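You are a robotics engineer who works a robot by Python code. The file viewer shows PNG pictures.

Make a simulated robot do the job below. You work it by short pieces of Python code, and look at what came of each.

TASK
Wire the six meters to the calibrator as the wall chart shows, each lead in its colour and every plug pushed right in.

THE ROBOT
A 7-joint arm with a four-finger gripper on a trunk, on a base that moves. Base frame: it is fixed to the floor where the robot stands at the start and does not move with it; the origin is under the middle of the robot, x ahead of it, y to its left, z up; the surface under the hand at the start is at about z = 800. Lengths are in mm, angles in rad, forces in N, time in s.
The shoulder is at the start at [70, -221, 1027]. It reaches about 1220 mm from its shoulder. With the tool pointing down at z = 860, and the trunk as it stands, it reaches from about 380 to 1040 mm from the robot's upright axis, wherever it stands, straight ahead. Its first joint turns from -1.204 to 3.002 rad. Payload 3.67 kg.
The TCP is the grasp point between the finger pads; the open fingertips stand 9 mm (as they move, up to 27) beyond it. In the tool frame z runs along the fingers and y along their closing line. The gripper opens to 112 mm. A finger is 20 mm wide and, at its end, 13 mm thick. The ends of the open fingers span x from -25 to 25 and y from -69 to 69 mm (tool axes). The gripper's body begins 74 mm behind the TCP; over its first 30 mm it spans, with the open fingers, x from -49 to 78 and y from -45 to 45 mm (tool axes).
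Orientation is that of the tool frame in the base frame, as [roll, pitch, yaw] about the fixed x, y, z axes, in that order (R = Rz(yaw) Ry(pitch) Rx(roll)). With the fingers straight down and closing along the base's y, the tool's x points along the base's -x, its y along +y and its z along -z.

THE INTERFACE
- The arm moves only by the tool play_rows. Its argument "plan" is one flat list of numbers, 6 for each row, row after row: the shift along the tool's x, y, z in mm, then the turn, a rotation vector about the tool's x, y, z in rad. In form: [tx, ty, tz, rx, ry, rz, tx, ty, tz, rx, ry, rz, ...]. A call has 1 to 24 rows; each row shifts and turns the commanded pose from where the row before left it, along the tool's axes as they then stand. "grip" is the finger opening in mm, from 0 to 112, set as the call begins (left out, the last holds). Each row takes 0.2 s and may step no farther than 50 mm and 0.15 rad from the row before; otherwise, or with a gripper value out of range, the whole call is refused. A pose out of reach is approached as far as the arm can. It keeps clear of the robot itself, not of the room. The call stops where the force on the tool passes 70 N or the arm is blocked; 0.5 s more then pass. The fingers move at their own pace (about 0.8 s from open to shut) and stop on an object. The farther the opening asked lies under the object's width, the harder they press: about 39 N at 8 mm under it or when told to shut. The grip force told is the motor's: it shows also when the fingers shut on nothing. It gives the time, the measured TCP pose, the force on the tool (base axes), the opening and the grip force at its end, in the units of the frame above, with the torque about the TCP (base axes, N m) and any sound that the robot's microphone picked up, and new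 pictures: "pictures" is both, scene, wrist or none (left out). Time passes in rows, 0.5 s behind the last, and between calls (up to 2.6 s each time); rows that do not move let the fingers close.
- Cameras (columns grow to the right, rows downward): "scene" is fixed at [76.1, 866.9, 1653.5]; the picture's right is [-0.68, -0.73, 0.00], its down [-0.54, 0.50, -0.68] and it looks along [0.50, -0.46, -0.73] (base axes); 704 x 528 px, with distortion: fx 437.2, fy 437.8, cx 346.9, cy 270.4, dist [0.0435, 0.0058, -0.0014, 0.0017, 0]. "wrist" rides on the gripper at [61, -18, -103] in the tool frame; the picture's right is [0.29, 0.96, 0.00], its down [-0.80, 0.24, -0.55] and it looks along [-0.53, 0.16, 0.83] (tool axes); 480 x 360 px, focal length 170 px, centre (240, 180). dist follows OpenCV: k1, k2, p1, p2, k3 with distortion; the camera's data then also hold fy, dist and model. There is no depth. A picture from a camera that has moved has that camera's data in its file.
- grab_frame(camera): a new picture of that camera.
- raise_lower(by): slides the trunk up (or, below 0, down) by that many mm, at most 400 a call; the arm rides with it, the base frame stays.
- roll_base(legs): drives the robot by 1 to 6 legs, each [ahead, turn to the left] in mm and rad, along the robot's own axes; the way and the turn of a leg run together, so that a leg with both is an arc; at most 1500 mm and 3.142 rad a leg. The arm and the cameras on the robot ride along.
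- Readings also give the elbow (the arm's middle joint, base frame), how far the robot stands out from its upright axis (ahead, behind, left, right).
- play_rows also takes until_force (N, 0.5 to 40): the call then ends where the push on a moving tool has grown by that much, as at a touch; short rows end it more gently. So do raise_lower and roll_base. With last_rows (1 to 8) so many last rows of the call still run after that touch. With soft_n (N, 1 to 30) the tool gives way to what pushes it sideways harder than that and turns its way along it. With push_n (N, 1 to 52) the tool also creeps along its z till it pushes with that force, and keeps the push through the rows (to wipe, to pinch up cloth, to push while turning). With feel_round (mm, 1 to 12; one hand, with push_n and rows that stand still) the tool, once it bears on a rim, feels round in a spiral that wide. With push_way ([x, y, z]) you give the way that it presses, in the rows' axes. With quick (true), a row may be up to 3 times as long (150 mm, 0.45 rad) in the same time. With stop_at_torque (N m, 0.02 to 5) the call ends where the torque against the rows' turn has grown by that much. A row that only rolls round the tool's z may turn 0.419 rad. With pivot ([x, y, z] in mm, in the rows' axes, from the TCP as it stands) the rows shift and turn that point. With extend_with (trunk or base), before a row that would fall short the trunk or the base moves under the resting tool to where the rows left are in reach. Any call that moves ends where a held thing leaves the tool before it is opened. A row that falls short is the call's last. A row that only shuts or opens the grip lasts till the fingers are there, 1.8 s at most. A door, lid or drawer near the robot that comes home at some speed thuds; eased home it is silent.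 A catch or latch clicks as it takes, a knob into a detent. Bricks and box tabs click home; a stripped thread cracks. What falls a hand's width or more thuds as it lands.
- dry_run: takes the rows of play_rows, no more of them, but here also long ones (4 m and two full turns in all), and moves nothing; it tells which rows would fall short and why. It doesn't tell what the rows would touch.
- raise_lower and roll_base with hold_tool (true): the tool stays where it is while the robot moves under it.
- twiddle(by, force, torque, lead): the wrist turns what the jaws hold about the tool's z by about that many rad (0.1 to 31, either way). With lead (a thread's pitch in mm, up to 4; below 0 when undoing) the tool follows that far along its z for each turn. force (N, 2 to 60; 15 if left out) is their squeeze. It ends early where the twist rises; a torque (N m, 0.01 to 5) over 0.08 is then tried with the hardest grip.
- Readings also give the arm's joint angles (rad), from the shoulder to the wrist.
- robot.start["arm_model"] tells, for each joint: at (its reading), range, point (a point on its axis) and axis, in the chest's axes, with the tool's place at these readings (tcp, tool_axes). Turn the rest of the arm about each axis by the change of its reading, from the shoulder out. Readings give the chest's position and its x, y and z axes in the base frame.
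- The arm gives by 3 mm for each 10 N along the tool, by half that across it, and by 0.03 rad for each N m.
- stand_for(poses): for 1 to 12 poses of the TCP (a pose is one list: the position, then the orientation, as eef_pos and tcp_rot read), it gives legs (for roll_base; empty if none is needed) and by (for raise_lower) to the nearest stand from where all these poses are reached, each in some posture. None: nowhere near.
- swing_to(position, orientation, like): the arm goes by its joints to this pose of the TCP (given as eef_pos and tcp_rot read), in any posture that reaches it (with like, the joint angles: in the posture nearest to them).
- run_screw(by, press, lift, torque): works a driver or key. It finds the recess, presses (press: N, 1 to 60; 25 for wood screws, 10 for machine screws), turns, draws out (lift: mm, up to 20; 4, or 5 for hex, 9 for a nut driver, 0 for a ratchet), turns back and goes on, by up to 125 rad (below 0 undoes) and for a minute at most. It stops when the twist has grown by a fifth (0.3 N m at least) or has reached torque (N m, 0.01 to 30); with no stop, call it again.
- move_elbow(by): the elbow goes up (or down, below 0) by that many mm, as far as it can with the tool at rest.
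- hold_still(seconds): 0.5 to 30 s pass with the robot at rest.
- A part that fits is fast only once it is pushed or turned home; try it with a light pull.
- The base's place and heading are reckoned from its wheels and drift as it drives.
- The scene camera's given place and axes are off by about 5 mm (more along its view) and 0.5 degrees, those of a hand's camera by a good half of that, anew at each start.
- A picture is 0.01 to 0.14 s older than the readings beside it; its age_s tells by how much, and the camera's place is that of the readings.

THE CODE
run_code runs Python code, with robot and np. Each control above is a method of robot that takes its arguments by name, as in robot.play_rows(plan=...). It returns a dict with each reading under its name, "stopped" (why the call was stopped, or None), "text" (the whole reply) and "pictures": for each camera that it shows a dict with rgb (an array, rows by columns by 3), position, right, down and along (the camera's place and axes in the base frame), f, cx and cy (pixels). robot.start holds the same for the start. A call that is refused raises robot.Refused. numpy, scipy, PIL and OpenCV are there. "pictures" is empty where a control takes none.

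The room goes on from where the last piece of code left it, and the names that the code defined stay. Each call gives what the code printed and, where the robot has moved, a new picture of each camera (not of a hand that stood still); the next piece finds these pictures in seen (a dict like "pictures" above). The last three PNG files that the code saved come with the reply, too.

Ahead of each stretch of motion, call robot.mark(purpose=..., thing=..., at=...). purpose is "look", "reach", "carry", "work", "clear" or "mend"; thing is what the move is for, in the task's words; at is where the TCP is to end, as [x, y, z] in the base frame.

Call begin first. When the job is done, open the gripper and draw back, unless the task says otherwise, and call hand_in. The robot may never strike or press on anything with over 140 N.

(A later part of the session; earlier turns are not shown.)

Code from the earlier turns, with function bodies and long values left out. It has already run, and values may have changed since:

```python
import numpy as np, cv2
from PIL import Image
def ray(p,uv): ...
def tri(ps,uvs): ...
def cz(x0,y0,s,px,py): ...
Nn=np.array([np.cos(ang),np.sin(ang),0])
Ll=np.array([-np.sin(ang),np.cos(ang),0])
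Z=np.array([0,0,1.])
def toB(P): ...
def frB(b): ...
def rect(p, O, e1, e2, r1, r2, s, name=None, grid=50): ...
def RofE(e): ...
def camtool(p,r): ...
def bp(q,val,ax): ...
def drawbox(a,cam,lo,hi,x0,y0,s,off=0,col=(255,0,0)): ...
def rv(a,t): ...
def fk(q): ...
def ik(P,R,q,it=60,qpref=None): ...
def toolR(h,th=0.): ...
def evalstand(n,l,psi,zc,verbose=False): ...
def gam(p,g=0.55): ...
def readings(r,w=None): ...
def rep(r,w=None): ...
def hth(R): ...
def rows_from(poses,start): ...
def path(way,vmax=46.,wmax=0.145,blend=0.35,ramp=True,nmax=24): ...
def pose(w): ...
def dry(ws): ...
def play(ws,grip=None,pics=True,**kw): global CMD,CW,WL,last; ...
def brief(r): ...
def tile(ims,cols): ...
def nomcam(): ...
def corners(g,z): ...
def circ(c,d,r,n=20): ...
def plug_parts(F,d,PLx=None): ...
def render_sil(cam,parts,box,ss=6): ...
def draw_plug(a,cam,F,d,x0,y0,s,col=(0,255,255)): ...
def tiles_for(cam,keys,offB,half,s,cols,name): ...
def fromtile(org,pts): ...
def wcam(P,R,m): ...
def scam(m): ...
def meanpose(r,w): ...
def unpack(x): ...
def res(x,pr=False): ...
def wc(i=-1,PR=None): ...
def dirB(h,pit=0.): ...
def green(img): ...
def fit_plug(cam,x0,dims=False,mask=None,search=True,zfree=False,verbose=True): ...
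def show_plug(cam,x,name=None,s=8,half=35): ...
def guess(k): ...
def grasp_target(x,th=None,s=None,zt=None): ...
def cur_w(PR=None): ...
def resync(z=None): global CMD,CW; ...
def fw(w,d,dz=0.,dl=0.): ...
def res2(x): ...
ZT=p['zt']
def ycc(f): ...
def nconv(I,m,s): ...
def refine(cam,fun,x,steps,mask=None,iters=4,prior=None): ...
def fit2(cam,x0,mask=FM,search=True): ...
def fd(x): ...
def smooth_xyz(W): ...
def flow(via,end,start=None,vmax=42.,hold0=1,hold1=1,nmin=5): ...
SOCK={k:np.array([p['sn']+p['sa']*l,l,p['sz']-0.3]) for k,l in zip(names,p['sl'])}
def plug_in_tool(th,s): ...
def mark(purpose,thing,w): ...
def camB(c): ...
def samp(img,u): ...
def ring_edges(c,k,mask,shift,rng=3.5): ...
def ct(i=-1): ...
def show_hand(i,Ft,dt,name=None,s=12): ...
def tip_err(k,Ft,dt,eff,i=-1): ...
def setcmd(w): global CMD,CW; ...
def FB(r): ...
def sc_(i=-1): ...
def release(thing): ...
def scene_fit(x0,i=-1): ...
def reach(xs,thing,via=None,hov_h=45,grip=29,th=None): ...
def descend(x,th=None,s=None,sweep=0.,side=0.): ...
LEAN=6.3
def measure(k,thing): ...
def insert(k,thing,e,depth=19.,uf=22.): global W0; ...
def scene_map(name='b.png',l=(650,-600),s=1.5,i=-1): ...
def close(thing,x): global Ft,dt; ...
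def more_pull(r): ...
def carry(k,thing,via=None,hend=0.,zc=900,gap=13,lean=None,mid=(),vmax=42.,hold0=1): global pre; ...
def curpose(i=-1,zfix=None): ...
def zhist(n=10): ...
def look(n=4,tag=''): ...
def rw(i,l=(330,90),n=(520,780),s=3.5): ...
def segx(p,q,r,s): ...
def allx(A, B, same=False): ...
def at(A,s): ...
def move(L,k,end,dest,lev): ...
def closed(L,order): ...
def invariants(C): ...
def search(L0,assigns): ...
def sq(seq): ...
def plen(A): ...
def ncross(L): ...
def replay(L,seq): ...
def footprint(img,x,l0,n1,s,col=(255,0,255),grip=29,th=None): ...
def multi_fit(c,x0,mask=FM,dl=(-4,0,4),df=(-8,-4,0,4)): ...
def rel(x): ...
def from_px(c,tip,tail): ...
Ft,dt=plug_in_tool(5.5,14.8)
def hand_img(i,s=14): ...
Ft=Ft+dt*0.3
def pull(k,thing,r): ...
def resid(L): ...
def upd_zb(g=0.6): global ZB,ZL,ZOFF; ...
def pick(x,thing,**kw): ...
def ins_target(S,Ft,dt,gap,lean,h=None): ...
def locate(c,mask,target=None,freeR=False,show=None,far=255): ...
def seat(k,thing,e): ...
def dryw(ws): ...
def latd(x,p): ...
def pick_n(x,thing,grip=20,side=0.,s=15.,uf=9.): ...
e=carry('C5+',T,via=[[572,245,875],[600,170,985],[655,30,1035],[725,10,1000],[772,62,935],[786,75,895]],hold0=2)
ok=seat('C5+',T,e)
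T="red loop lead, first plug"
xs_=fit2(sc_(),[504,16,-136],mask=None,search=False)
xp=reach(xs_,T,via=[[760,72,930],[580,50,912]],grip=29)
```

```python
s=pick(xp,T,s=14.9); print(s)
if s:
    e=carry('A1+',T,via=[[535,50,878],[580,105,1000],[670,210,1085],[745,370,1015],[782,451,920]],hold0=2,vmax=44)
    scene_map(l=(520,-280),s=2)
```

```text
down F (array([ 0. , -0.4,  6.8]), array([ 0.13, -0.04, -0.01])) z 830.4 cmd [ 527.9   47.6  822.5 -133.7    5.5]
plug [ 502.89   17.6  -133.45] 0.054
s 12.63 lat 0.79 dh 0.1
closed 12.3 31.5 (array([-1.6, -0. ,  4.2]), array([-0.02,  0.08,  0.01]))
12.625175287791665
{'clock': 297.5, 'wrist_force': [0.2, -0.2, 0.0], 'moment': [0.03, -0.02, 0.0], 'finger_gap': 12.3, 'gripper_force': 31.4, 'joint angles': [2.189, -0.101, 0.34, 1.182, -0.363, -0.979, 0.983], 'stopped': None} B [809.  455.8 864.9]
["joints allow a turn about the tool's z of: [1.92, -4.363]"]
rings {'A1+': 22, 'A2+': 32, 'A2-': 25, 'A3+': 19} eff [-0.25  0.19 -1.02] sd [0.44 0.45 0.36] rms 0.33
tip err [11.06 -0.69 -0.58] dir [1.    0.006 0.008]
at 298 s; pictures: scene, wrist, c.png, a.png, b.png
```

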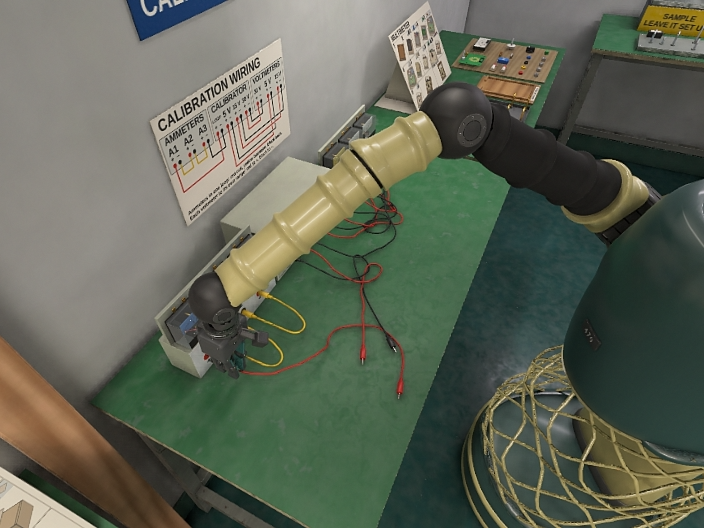

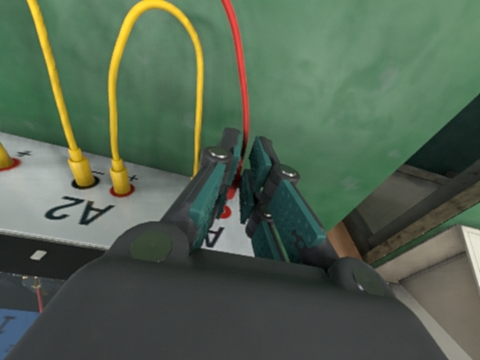

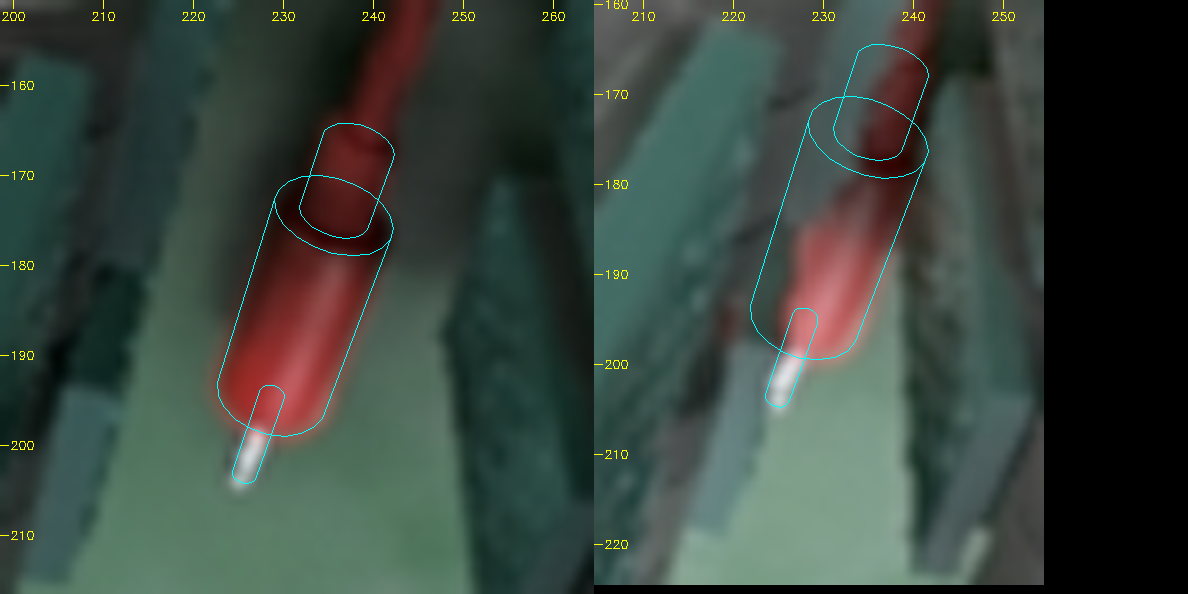

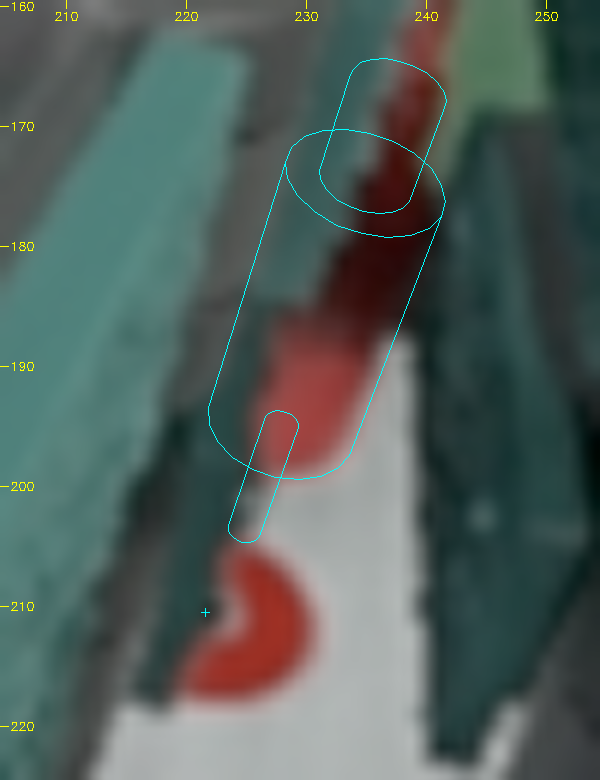

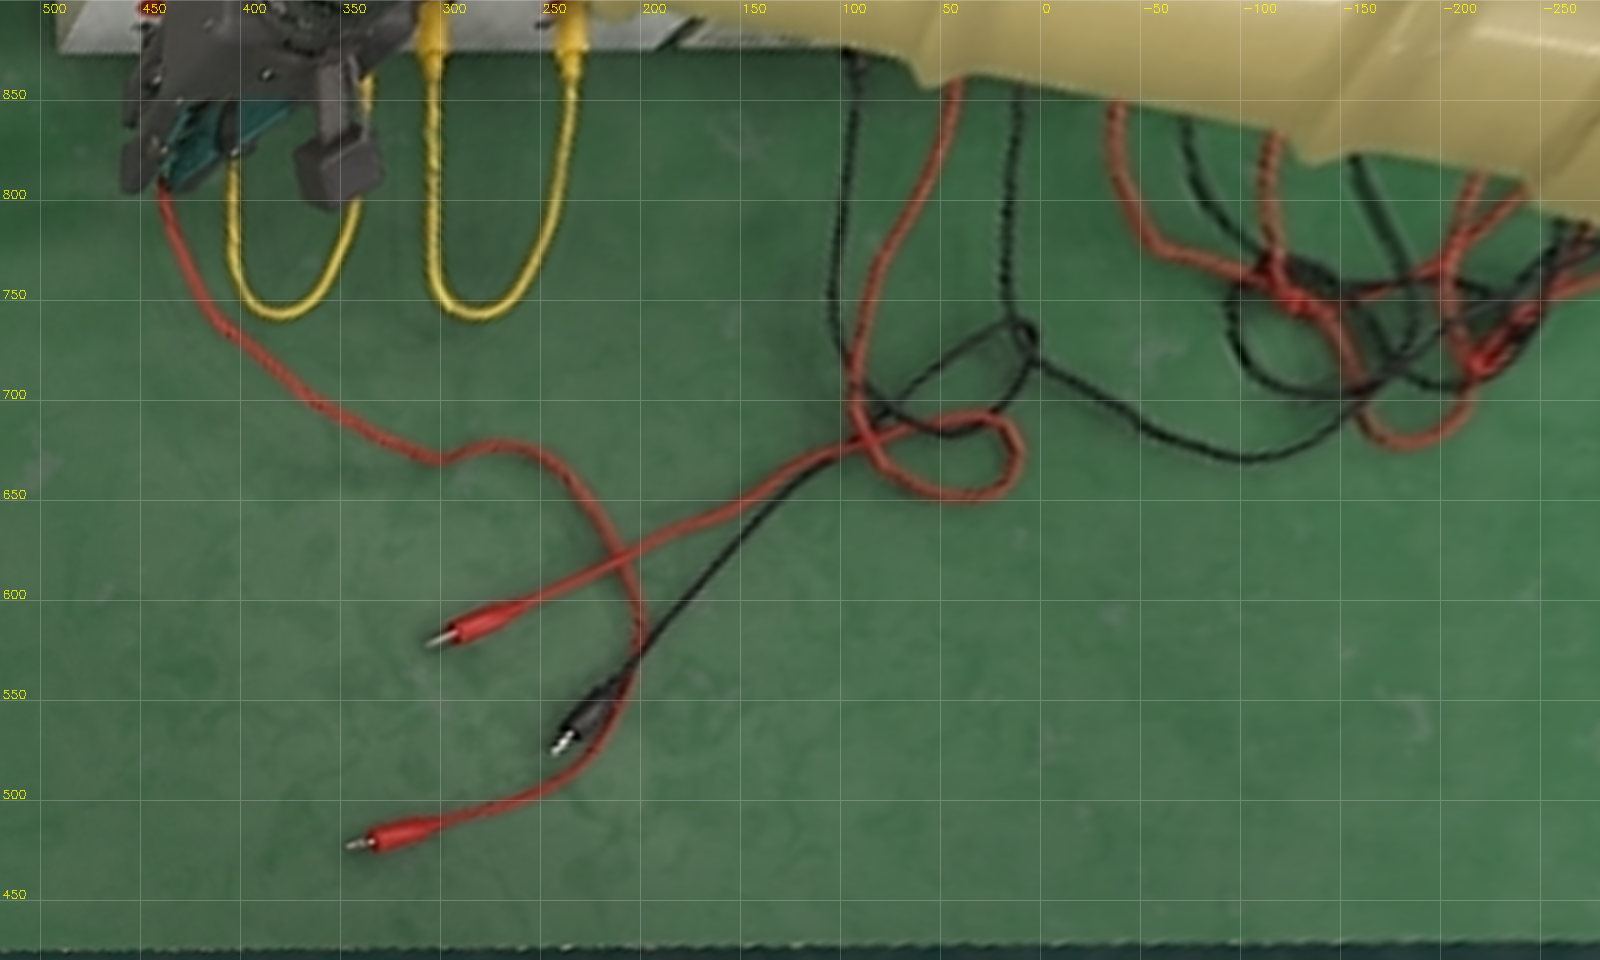

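```python
ok=seat('A1+',T,e)
print(ok)
if ok:
    release(T); look(4,'released')
scene_map(l=(520,-280),s=2)
```

```text
push (array([-18.1,  -3. ,   2.1]), array([-0.09,  0.32, -0.07])) heard ['heard: snap']
depth [16.5  0.9  5.6 -0.  -0.6]
pull (array([1., 1., 3.]), array([ 0.03, -0.1 ,  0.08])) []
rings {'A2+': 33, 'A2-': 28} eff [ 0.95  0.08 -1.05] sd [0.59 0.63 0.54] rms 0.32
seated [-13.8   -0.04   0.22]
pull more (array([4.6, 4. , 1. ]), array([ 0.06, -0.1 ,  0.15]))
True
at 303 s; pictures: scene, wrist, c.png, b.png
```

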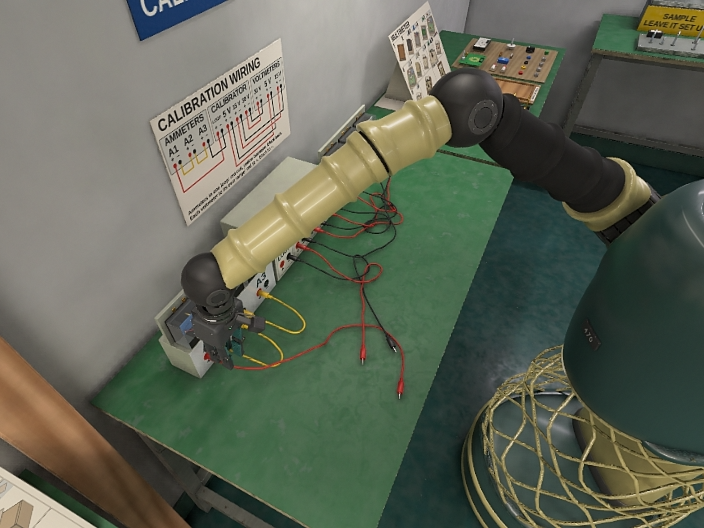

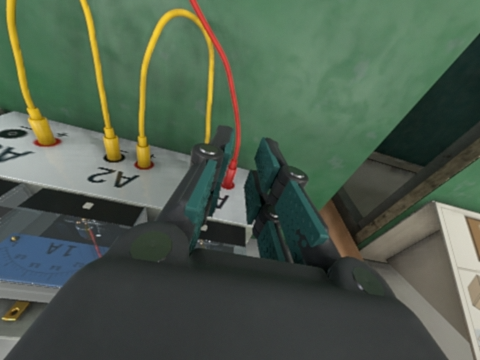

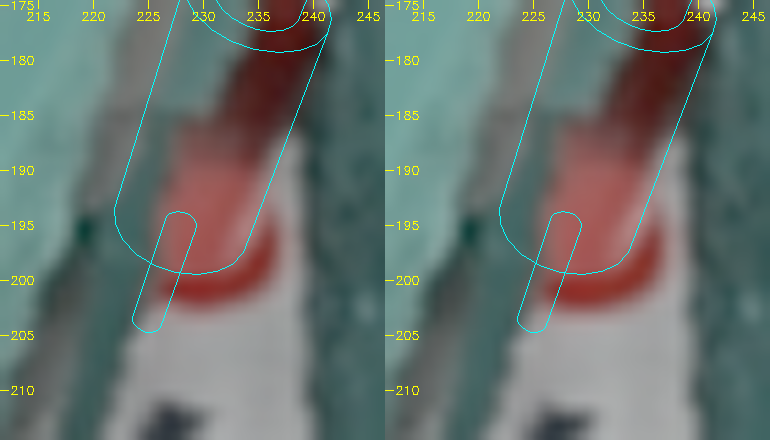

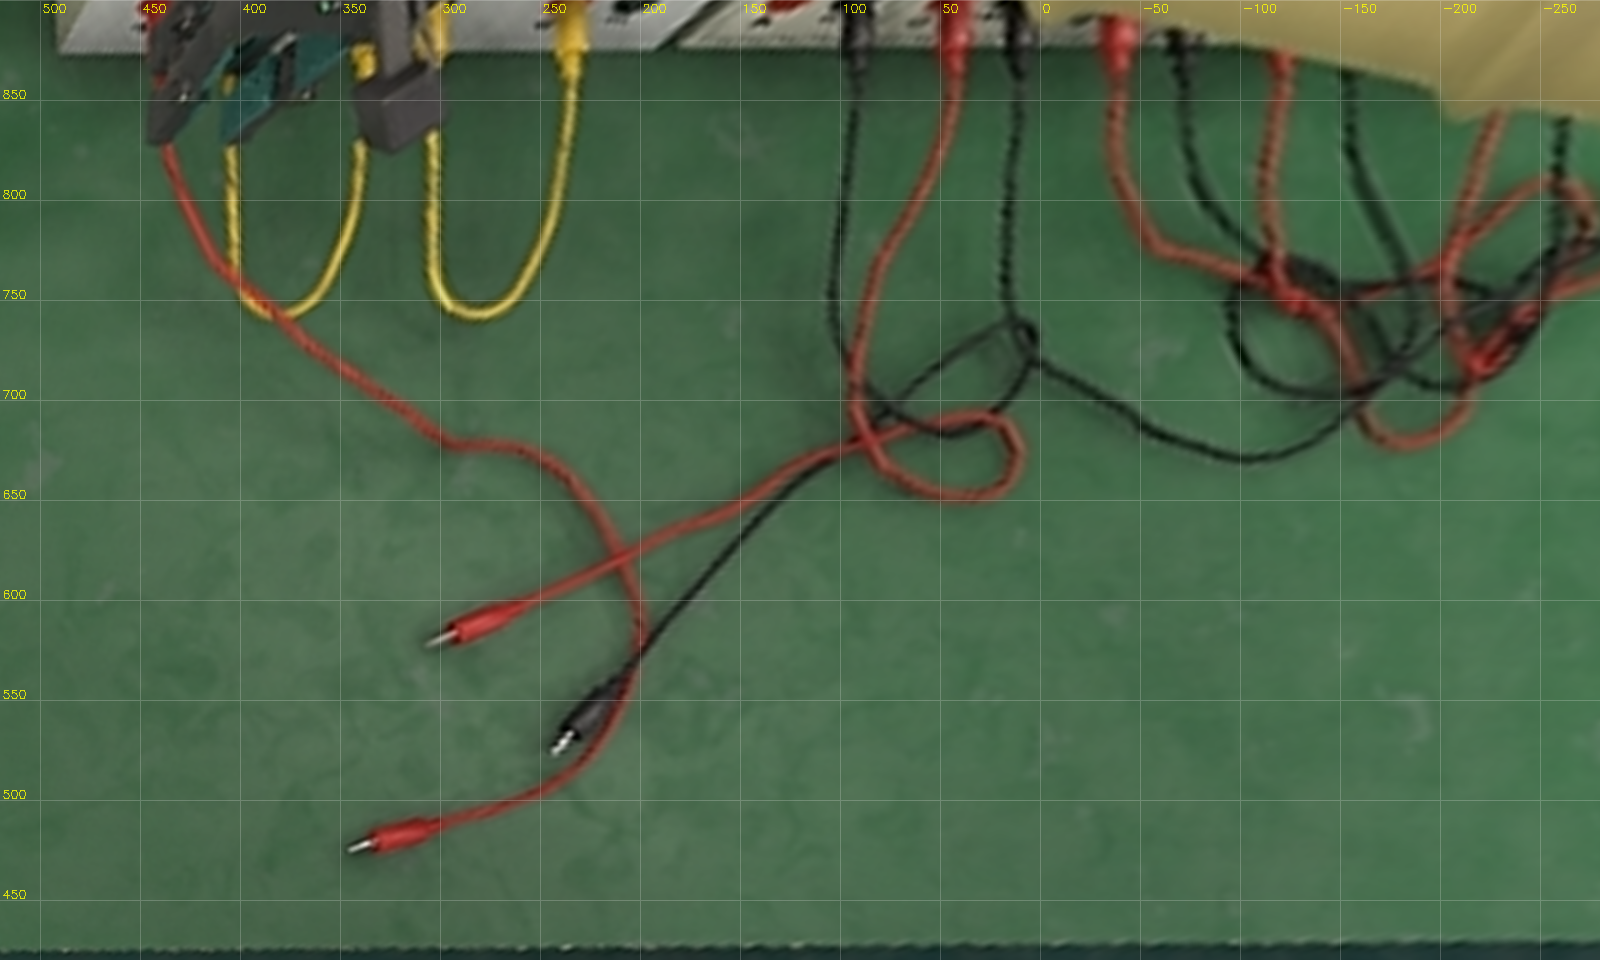

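```python
T="red lead for 5 V, second plug"
xs_=fit2(sc_(),[583,295,112],mask=None,search=False); xs_[:2]+=[-1.5,0]
xp=reach(xs_,T,via=[[765,435,930],[630,280,910]],grip=29)
im=rect(wc(),Z*(ZT+3),Ll,Nn,(380,100),(460,720),4,None,grid=20); footprint(im,xp,380,720,4,grip=29); Image.fromarray(im).save('b.png')
```

```text
plug [583.17 294.11 113.34] 0.121
{'clock': 306.6, 'wrist_force': [0.0, -0.4, -0.3], 'moment': [0.02, 0.0, -0.01], 'finger_gap': 28.9, 'gripper_force': 0.0, 'joint angles': [2.407, 0.44, 0.668, 2.018, -0.906, -0.86, -0.475], 'stopped': None} B [603.5 254.6 880. ]
["joints allow a turn about the tool's z of: [3.665, -2.793]"]
plug [581.6  295.08 112.7 ] 0.051
corr [ -4.4   1.2 -50.9  -0.6   0.2]
at 307 s; pictures: scene, wrist, a.png, b.png
```

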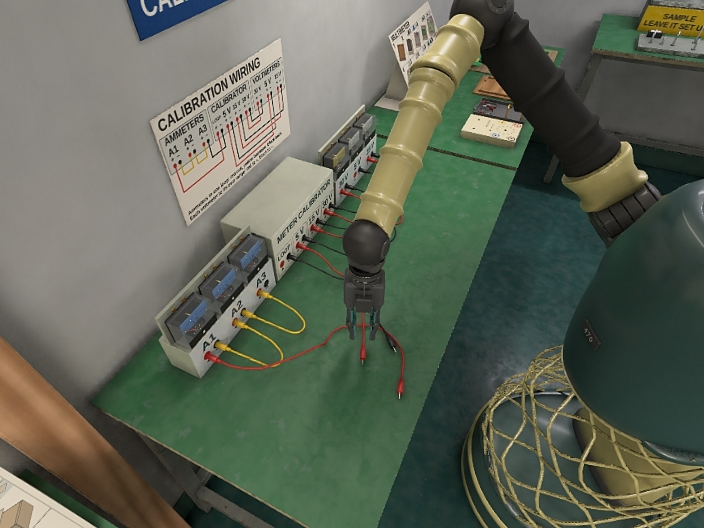

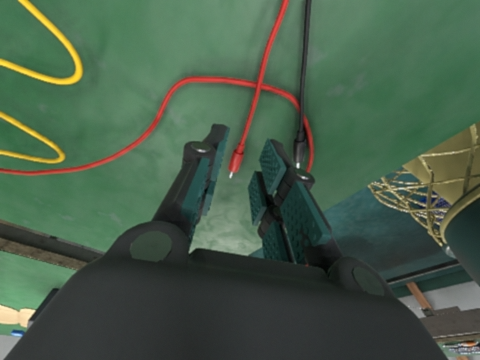

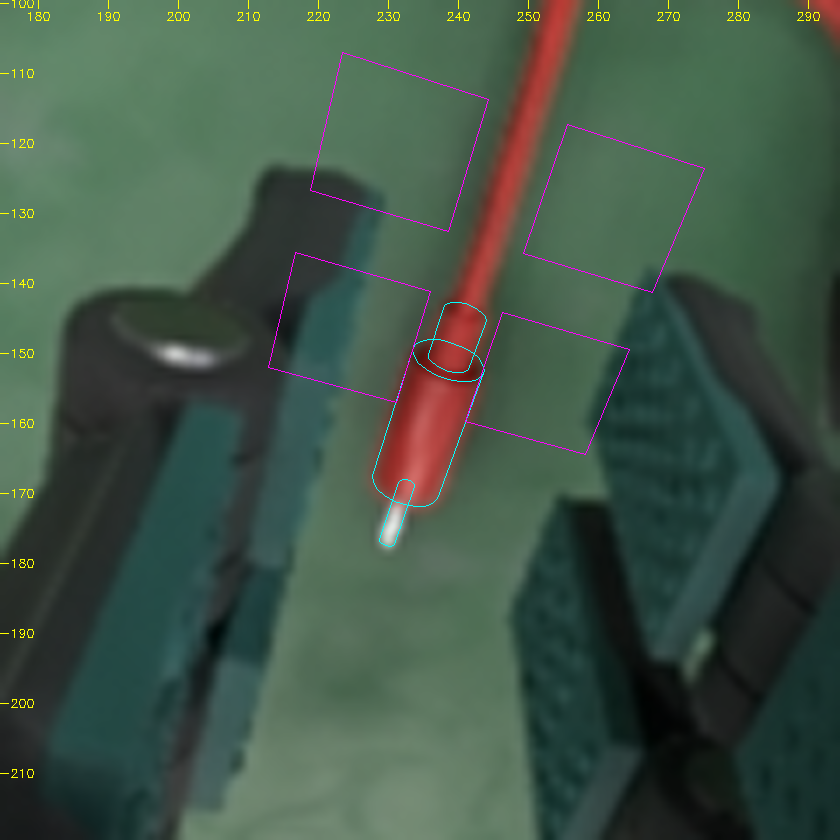

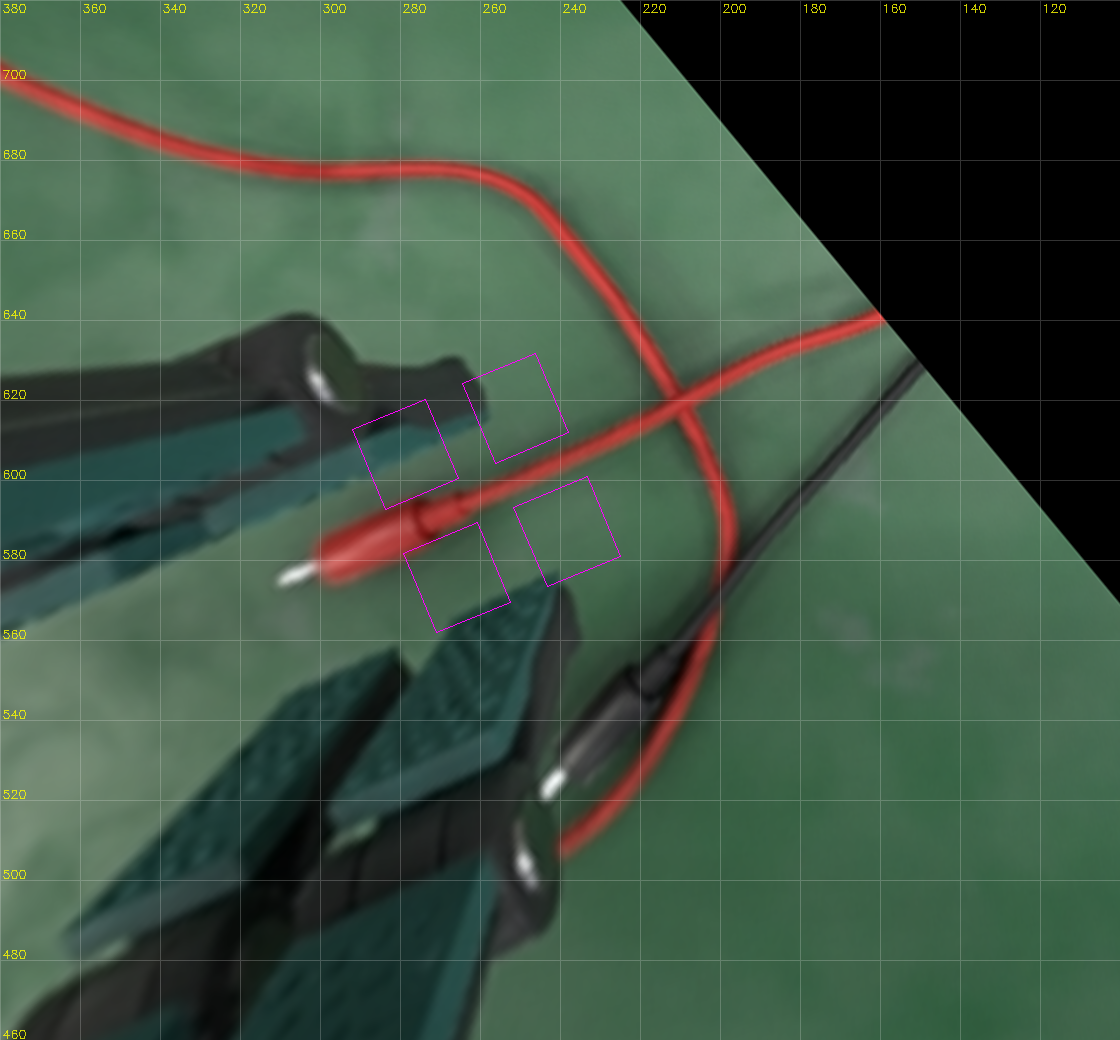

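```python
s=pick(xp,T,s=15.0); print(s)
if s:
    pre=ins_target(SOCK['V5+'],Ft,dt,13,LEAN)
    ws=flow([[600,252,875],[640,195,955],[715,100,975],[765,-30,940]],[785,-150,912,-25,6.0],vmax=34,hold0=2,hold1=0); t=dry(ws); print(len(ws),t)
    if 'every row' in t:
        mark("carry",T+" to V5+",pre)
        r=play(ws); brief(r); look(3,'R1a mid')
        scene_map(l=(420,-380),s=2)
```

```text
down F (array([-1.3,  0.3,  3.6]), array([-0.04, -0.09, -0.02])) z 828.3 cmd [594.1 256.4 822.8 112.7   5.5]
plug [581.24 294.28 113.08] 0.054
s 14.3 lat -0.51 dh 0.2
closed 12.6 35.0 (array([ 0.9, -0. ,  1.7]), array([ 0.02,  0.03, -0.01]))
14.296797750412722
19 every row is in reach
{'clock': 313.2, 'wrist_force': [0.1, 0.9, -0.6], 'moment': [0.01, -0.04, -0.05], 'finger_gap': 12.6, 'gripper_force': 35.1, 'joint angles': [2.834, 0.447, -0.283, 1.984, -0.593, -0.71, 0.974], 'stopped': None} B [ 789.7 -149.7  917.1]
["joints allow a turn about the tool's z of: [3.316, -4.363]"]
at 314 s; pictures: scene, wrist, c.png, b.png
```

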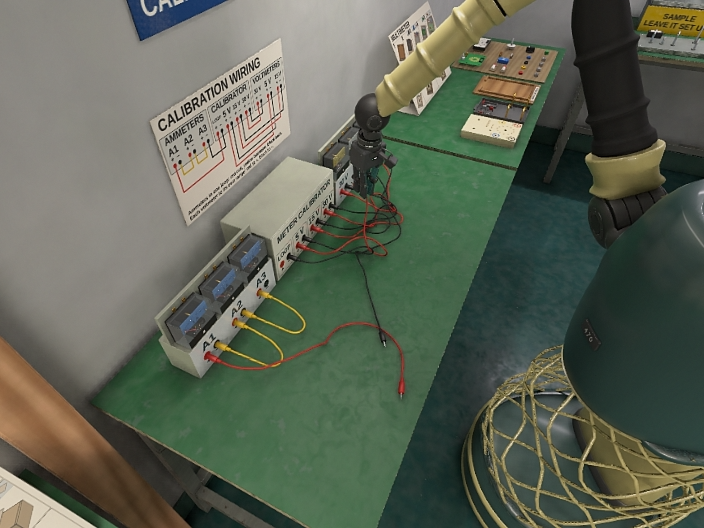

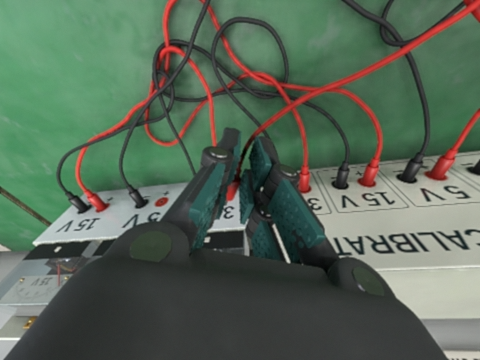

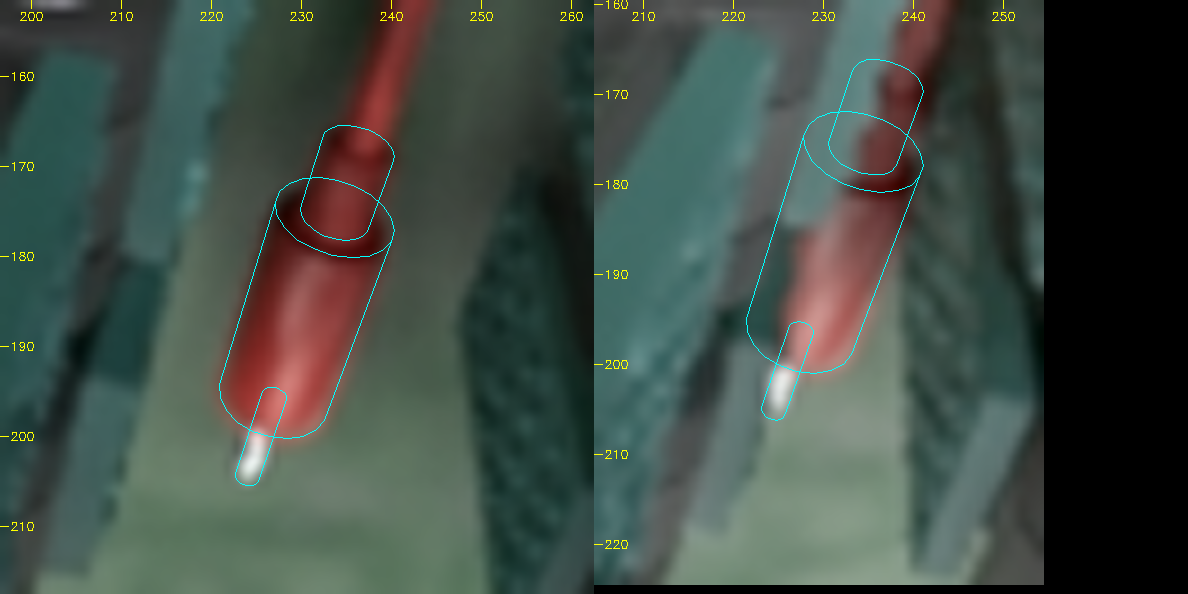

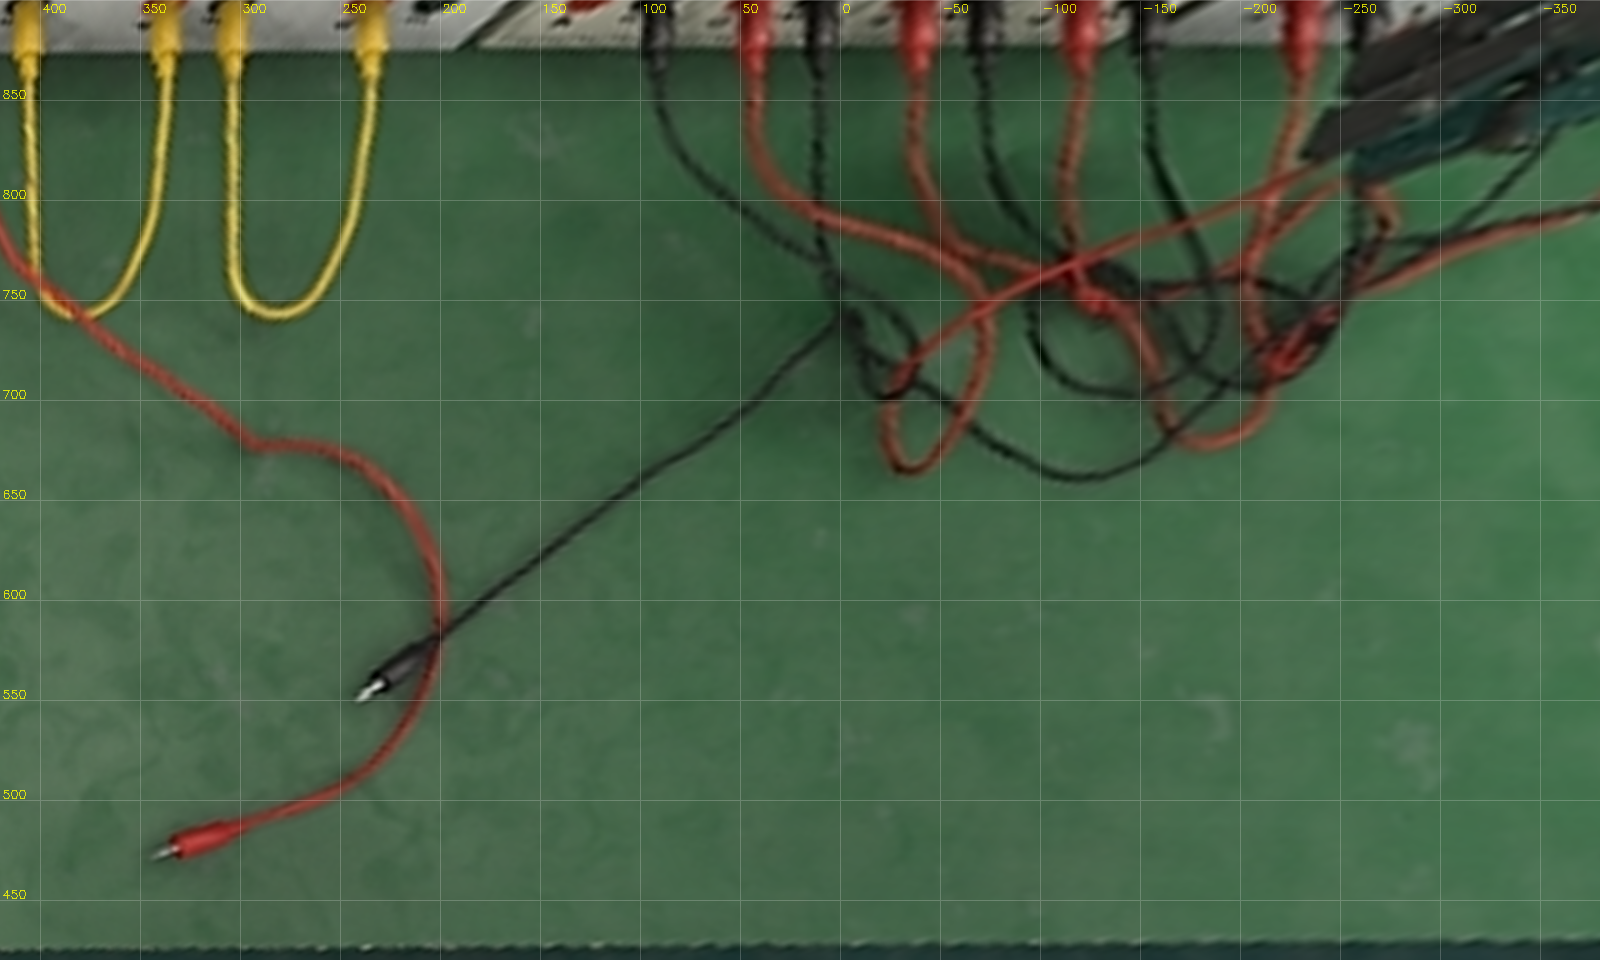

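```python
pre=ins_target(SOCK['V5+'],Ft,dt,13,LEAN); pre[:3]+=[-0.8,0,0.6]
ws=flow([[789,-230,902],[796,-277,884]],pre,vmax=26,hold0=0,hold1=3); t=dry(ws); print(len(ws),t)
r=play(ws,until_force=4.5); brief(r)
if not r['stopped']: e=measure('V5+',T)
else: look(3,'stopped')
scene_map(l=(420,-380),s=2)
```

```text
9 every row is in reach
{'clock': 321.5, 'wrist_force': [0.5, 0.8, 0.1], 'moment': [0.02, -0.02, -0.04], 'finger_gap': 12.6, 'gripper_force': 35.2, 'joint angles': [2.864, 0.62, -0.48, 1.916, -0.634, -0.641, 0.323], 'stopped': None} B [ 815.2 -284.3  863.9]
["joints allow a turn about the tool's z of: [4.189, -3.491]"]
rings {'C30+': 35, 'C30-': 40, 'V5+': 25, 'V15+': 39, 'V15-': 39} eff [ 1.14 -0.42 -1.4 ] sd [0.34 0.48 0.32] rms 0.63
tip err [8.72 0.72 0.28] dir [1.    0.003 0.016]
at 321 s; pictures: scene, wrist, a.png, b.png
```

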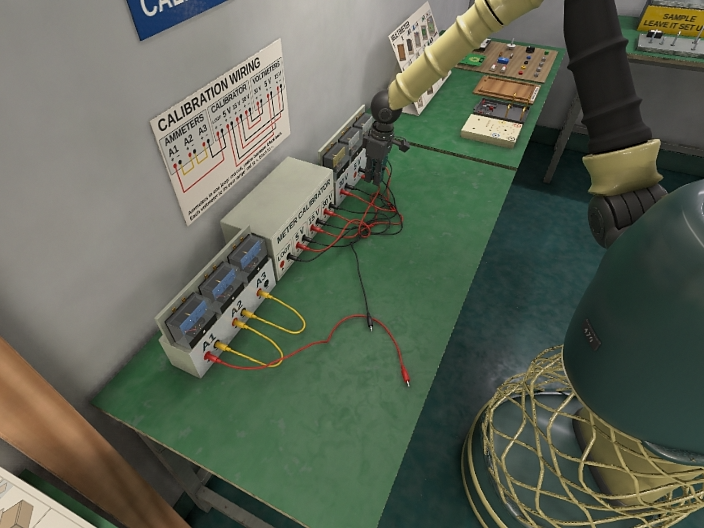

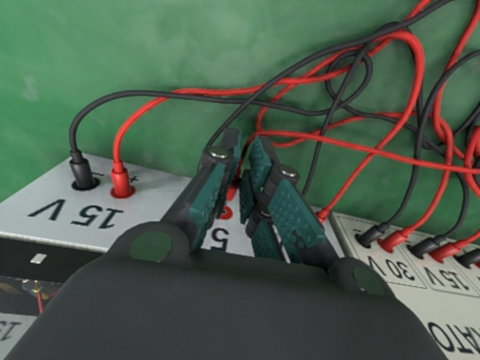

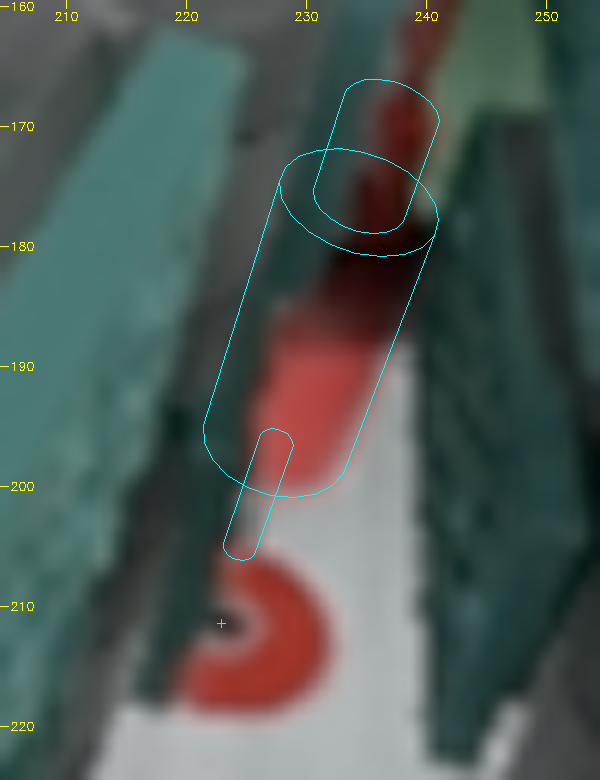

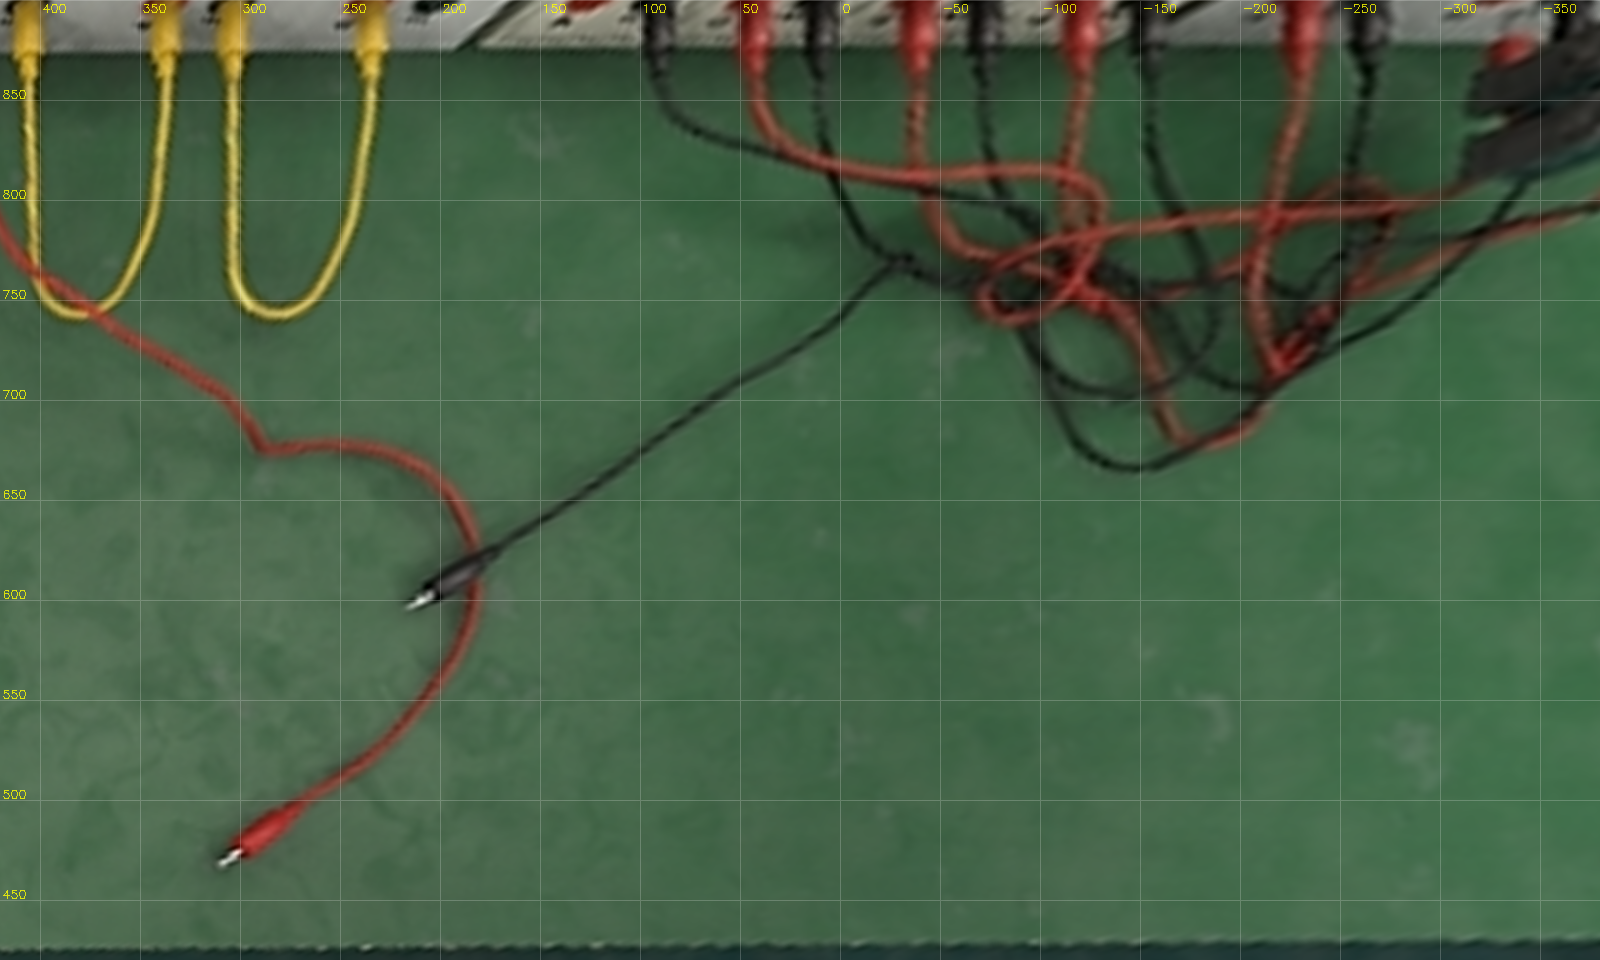

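```python
ok=seat('V5+',T,e)
print(ok)
if ok:
    release(T); look(4,'released')
scene_map(l=(420,-380),s=2)
```

```text
push (array([-13.8,   0.9,   1.5]), array([0.06, 0.21, 0.06])) heard ['heard: snap']
depth [18.7 -0.   6.3 -0.  -0.8]
pull (array([1.9, 2.7, 0.1]), array([ 0.06, -0.04,  0.08])) []
rings {'C30+': 34, 'C30-': 40, 'V15+': 39, 'V15-': 40} eff [ 0.9  -1.46 -0.84] sd [0.31 0.58 0.3 ] rms 0.72
seated [-13.76   0.38  -0.58]
True
at 326 s; pictures: scene, wrist, c.png, b.png
```

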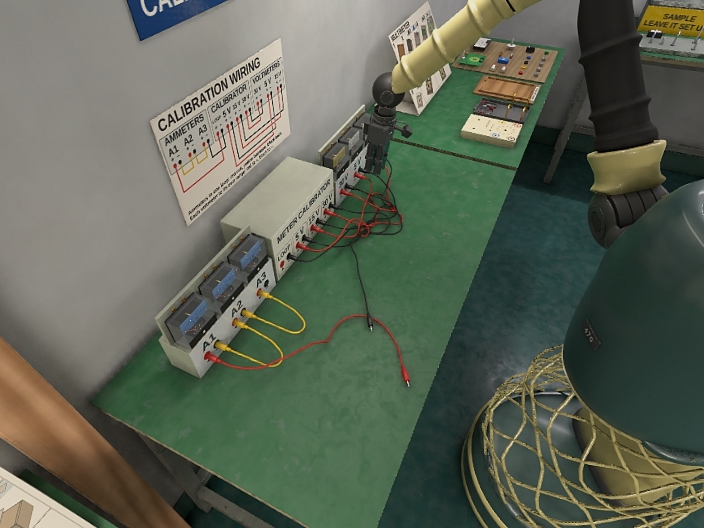

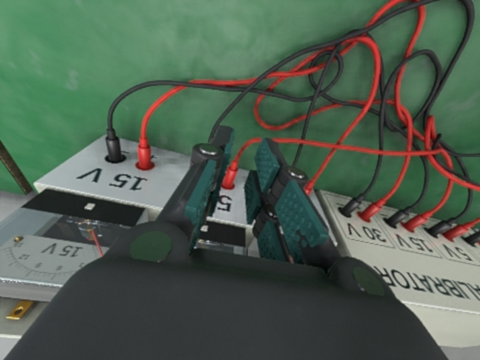

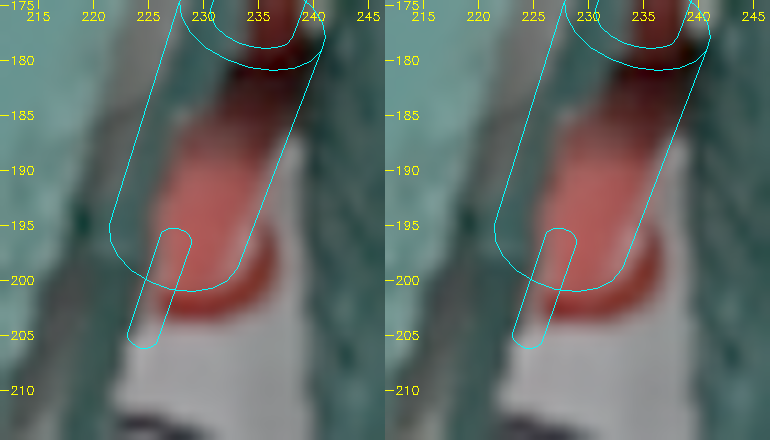

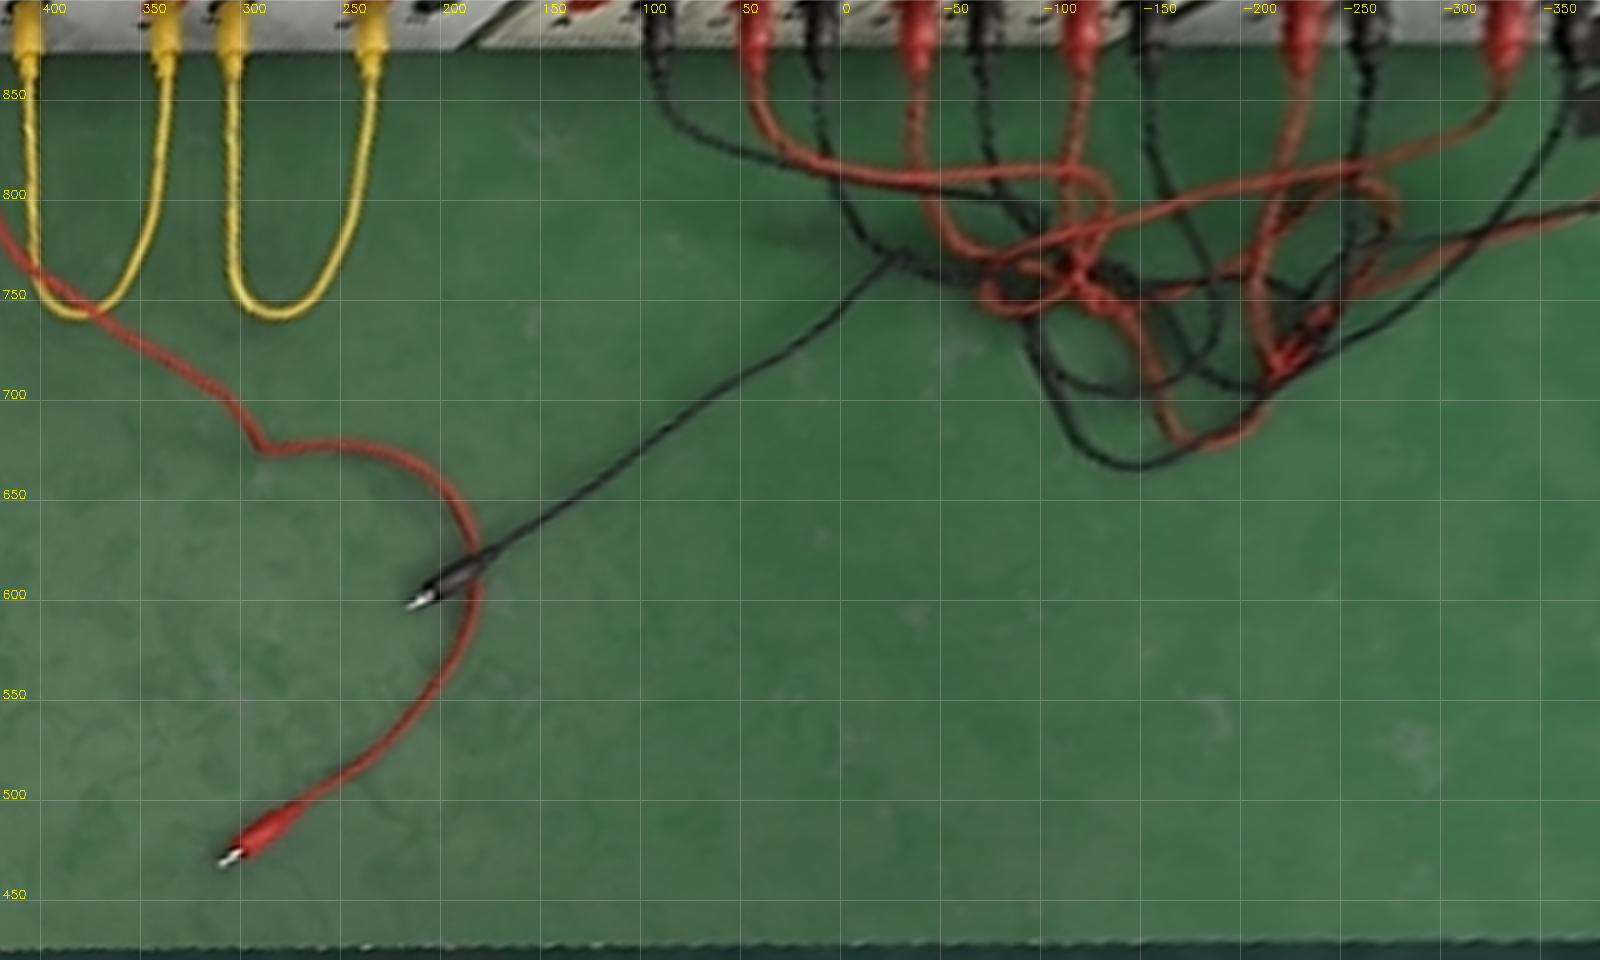

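```python
T="black loop lead, second plug"
xs_=fit2(sc_(),[604,205,122],mask=None,search=False); xs_[:2]+=[-1.5,0]
g=grasp_target(xs_); hov=fw(g,45,45)
ws=flow([[770,-245,950],[690,20,955],[625,165,915]],hov); t=dry(ws); print(len(ws),t)
if 'every row' in t:
    mark("reach",T,g); r=play(ws,grip=26); brief(r); look(4,T+' hover')
    c=wc(); xp=fit2(c,xs_,search=False); show_plug(c,xp,'a.png',s=7,half=60)
    im=rect(c,Z*(ZT+3),Ll,Nn,(320,100),(500,720),5,None,grid=20); footprint(im,xp,320,720,5,grip=26)
    x9=xp.copy(); x9[:2]+=62*np.array([np.cos(np.radians(xp[2])),np.sin(np.radians(xp[2]))]); footprint(im,x9,320,720,5,grip=26,col=(0,255,255)); Image.fromarray(im).save('b.png')
```

```text
plug [605.13 204.3  122.41] 0.173
18 every row is in reach
{'clock': 329.6, 'wrist_force': [-0.7, 0.0, -0.1], 'moment': [0.02, 0.06, -0.01], 'finger_gap': 25.7, 'gripper_force': 0.1, 'joint angles': [2.567, 0.33, 0.424, 2.072, -0.628, -0.714, -0.906], 'stopped': None} B [607.4 206.5 879.9]
["joints allow a turn about the tool's z of: [2.967, -2.443]"]
plug [603.5  204.82 124.36] 0.06
at 330 s; pictures: scene, wrist, a.png, b.png
```

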